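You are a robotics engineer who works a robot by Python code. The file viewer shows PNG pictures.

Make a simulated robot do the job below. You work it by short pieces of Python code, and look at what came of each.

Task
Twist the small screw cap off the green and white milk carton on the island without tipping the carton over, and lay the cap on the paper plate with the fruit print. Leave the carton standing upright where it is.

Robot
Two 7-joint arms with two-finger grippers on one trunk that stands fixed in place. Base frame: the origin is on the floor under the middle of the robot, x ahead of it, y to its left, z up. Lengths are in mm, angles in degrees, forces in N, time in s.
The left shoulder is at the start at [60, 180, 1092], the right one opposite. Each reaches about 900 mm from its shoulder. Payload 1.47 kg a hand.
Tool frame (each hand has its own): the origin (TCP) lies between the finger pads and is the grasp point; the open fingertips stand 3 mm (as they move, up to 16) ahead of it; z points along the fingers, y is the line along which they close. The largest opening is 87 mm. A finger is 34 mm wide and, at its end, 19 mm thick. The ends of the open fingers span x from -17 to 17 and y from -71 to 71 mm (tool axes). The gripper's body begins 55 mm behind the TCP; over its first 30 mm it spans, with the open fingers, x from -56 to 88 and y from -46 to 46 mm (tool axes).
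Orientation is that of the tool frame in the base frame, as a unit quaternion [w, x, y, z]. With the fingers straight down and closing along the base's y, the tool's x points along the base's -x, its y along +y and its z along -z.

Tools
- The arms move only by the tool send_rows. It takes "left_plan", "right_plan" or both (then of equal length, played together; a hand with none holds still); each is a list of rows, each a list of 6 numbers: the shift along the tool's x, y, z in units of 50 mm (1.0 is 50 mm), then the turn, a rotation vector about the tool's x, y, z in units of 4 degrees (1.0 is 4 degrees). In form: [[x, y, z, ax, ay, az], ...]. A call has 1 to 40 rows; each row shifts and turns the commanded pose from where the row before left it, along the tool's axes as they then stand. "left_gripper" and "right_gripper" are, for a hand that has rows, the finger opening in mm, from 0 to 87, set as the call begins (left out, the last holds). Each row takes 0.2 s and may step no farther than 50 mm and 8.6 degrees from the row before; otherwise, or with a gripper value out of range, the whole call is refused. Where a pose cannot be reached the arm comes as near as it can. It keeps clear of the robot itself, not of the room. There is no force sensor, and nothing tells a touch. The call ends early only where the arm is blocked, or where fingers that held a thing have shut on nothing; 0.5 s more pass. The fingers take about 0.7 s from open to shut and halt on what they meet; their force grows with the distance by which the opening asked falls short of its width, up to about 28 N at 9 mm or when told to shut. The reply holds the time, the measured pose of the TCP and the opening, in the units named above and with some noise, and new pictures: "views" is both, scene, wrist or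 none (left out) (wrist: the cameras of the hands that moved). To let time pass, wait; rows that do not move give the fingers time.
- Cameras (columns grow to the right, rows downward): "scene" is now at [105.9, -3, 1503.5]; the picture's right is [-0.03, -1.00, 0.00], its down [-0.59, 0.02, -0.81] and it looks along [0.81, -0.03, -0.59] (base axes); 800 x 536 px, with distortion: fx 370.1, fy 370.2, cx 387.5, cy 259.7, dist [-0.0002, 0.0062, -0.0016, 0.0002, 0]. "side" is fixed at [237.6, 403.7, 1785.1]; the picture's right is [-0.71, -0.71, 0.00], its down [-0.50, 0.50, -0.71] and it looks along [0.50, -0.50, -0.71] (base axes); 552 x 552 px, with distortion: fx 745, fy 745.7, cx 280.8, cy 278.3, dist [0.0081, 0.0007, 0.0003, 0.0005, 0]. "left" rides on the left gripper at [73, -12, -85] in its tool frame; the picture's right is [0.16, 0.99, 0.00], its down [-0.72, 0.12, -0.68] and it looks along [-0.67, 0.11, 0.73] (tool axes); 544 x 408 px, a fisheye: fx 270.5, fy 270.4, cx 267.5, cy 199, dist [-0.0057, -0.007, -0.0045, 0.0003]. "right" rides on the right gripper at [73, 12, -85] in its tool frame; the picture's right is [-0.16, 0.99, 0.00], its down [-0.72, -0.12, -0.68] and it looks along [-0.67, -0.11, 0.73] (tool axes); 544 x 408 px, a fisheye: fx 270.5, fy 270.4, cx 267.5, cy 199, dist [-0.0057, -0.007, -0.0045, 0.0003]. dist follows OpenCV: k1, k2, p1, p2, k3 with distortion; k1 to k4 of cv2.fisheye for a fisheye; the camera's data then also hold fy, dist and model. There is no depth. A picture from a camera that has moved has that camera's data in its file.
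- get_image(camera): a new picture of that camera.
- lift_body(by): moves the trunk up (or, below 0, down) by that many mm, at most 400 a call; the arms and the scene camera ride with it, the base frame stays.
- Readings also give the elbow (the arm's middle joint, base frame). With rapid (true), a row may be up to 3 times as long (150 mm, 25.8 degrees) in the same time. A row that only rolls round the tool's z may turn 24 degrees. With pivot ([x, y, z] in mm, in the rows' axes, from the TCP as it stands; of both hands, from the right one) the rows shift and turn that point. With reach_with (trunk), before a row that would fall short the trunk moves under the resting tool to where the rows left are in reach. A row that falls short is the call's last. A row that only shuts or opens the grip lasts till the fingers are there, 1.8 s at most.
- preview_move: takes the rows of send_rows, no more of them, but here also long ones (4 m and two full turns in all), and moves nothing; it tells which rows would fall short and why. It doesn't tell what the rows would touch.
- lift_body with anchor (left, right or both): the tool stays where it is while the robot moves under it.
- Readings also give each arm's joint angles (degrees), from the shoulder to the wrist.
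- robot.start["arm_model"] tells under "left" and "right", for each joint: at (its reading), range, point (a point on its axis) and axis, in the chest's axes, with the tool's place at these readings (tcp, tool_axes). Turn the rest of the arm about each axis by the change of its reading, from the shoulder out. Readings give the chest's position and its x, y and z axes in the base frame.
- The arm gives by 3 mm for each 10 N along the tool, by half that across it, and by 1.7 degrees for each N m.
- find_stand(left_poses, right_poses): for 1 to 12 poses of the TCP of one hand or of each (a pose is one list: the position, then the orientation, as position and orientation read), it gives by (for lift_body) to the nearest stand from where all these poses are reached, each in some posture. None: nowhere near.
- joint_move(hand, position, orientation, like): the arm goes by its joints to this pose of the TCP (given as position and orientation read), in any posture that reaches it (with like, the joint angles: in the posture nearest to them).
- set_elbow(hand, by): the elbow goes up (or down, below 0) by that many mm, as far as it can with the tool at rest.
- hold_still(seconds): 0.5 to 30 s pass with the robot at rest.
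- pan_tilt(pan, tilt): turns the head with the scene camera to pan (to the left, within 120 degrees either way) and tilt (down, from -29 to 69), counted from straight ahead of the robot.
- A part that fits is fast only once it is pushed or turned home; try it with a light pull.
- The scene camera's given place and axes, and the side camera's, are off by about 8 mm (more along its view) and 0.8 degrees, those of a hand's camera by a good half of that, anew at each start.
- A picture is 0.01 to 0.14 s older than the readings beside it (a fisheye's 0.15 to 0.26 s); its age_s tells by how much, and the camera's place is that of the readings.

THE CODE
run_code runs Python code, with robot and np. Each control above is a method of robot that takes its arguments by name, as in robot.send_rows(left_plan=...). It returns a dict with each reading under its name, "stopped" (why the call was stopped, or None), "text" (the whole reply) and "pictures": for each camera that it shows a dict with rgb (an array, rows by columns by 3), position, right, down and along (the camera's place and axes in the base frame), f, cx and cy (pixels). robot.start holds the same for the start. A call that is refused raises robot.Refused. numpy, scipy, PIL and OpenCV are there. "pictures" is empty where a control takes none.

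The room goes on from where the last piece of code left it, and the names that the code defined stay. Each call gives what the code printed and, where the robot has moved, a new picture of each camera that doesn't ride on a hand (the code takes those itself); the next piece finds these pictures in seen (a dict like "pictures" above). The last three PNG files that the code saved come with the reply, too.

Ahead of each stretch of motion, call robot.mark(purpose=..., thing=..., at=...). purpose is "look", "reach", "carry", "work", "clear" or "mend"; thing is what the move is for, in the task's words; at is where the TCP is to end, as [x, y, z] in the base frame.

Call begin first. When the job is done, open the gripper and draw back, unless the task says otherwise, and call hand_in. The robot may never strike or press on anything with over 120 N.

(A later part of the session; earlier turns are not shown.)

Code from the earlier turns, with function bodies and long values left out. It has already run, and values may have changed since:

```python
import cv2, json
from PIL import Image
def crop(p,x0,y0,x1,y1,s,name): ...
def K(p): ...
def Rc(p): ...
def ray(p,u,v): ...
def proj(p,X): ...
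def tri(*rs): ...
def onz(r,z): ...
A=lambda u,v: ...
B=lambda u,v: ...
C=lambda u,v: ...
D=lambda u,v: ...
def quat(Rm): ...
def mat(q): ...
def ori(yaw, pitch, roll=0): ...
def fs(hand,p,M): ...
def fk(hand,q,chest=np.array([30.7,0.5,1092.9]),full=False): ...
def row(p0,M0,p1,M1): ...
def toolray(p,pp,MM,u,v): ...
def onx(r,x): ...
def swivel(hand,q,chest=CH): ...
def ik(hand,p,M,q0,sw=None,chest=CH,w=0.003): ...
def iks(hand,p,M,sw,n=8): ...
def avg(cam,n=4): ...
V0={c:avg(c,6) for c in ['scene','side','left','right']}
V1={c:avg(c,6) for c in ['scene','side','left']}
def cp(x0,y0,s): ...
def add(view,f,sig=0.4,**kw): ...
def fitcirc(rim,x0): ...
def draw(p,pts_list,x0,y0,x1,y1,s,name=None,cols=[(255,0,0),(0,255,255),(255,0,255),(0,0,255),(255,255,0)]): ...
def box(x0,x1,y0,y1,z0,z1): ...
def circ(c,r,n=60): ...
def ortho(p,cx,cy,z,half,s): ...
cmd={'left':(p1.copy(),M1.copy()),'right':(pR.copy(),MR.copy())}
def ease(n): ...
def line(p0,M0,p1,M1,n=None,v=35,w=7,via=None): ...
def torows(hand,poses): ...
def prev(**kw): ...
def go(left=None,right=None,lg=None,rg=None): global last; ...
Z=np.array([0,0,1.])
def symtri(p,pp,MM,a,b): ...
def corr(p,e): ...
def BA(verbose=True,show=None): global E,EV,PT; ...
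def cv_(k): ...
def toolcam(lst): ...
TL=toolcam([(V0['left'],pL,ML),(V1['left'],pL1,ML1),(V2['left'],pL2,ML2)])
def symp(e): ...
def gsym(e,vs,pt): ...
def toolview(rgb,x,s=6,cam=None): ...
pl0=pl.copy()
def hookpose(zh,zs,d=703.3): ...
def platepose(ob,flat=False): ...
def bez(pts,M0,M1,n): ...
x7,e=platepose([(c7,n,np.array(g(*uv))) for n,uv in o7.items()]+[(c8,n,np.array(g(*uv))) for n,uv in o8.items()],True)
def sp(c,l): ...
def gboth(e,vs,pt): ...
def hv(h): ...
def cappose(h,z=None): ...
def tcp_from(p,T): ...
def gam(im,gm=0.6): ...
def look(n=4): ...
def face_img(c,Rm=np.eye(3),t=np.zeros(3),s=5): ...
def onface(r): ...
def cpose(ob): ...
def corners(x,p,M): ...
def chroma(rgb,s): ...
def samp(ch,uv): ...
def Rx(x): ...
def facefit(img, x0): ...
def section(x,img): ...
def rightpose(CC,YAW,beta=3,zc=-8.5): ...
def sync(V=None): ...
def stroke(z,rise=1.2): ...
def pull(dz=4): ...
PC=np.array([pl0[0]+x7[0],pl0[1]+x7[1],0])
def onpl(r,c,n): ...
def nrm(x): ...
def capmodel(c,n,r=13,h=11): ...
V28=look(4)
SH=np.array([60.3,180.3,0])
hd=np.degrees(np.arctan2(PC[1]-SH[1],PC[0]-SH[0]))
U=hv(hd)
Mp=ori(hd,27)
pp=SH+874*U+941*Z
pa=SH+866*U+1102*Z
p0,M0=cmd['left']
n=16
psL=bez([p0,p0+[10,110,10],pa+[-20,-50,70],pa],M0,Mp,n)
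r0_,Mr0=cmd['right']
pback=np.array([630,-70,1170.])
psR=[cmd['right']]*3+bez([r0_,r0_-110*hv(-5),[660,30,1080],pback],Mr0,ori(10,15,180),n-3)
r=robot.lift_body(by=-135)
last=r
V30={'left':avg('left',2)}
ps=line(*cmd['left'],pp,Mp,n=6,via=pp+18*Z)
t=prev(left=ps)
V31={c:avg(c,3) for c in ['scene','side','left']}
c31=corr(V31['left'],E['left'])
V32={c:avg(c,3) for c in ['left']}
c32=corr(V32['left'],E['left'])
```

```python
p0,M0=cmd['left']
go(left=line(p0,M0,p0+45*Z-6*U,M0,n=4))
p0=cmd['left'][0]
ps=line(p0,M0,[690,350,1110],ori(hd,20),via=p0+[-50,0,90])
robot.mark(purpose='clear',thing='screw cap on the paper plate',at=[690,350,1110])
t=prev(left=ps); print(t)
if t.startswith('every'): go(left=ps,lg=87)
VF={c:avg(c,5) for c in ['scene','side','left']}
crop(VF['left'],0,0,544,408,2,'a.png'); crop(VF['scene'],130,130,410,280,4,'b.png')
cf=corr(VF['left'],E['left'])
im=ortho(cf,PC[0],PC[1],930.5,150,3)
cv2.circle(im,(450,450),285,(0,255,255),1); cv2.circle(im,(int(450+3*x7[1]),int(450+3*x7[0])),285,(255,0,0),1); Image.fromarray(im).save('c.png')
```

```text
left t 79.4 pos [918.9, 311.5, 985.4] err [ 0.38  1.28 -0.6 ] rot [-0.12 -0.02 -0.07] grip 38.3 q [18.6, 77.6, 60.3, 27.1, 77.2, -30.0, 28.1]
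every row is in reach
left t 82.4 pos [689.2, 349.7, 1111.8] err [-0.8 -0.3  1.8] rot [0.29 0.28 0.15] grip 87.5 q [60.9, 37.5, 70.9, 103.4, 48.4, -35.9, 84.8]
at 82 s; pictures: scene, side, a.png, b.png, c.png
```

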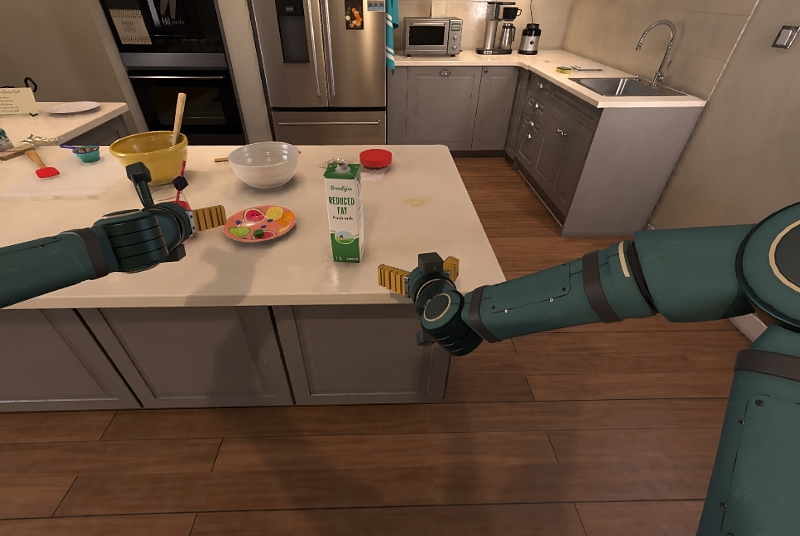

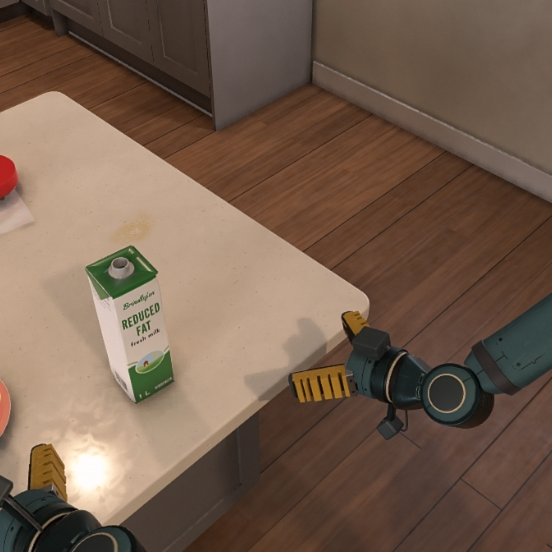

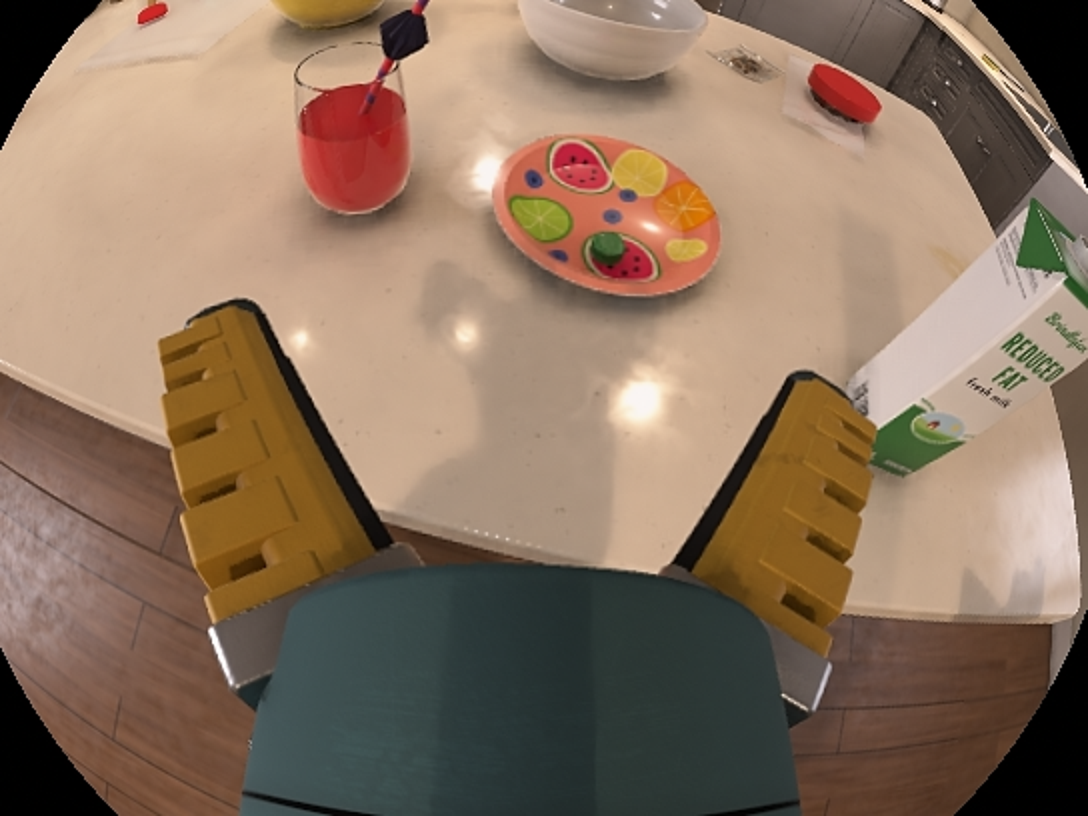

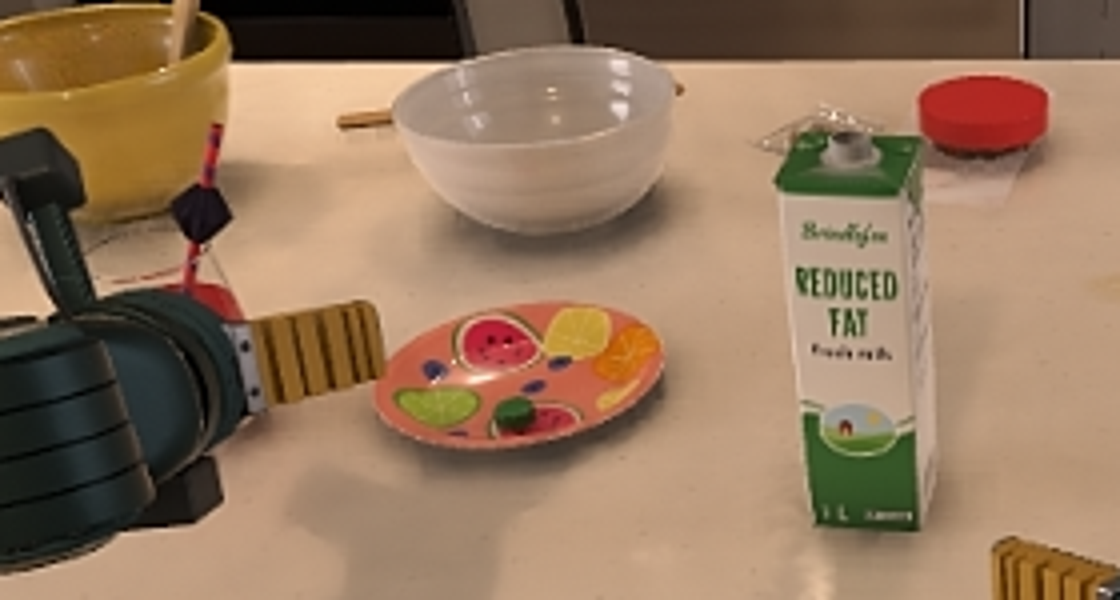

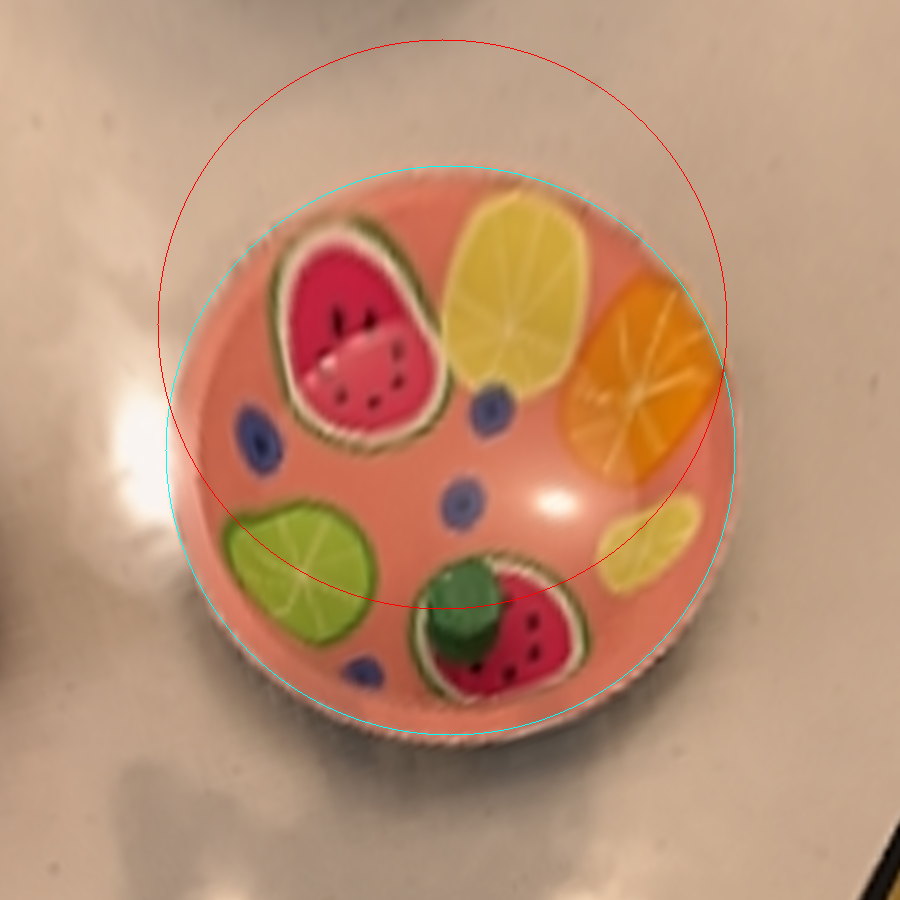

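```python
from scipy import ndimage
def berries(c,cx,cy):
    im=ortho(c,cx,cy,916.5,90,3).astype(float); m=ndimage.gaussian_filter(im[...,2]-im[...,0],2)>-15
    l,n=ndimage.label(m); out=[]
    for i in range(1,n+1):
        if (l==i).sum()>200: r_,c_=ndimage.center_of_mass(l==i); out.append((round(cx+90-r_/3,1),round(cy+90-c_/3,1)))
    return out
print('scene before',berries(corr(V0['scene'],E['scene']),*pl0[:2])); print('scene after ',berries(corr(VF['scene'],E['scene']),*PC[:2]))
print('left before',berries(corr(V1['left'],E['left']),*pl0[:2])); print('left after ',berries(cf,*PC[:2]))
sd=corr(V0['side'],E['side'])
for a,b in [(cp(60,225,6)(495,1070),cp(60,225,6)(705,920)),(cp(60,225,5)(380,895),cp(60,225,5)(570,780))]:
    A_,B_=onz(ray(sd,*a),915),onz(ray(sd,*b),915); yw=np.degrees(np.arctan2(*(A_-B_)[1::-1]))-90; print((A_+B_)/2+32*hv(yw),yw)
```

```text
scene before [(np.float64(1041.7), np.float64(389.2))]
scene after  [(np.float64(1005.4), np.float64(304.0)), (np.float64(997.4), np.float64(388.0)), (np.float64(973.4), np.float64(313.6)), (np.float64(944.3), np.float64(320.9))]
left before [(np.float64(1046.4), np.float64(304.3)), (np.float64(1038.2), np.float64(386.8)), (np.float64(1014.8), np.float64(315.2)), (np.float64(955.9), np.float64(352.0)), (np.float64(934.3), np.float64(406.9))]
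left after  [(np.float64(1005.4), np.float64(302.9)), (np.float64(994.7), np.float64(384.1)), (np.float64(972.5), np.float64(313.0)), (np.float64(930.7), np.float64(318.6)), (np.float64(913.9), np.float64(347.1))]
[839.76  69.94 915.  ] -1.037092612522656
[842.29  73.98 915.  ] -6.186685138663847
at 82 s; pictures: none, as the robot has not moved
```

Request:
hand_in()

```text
Handed in.
```

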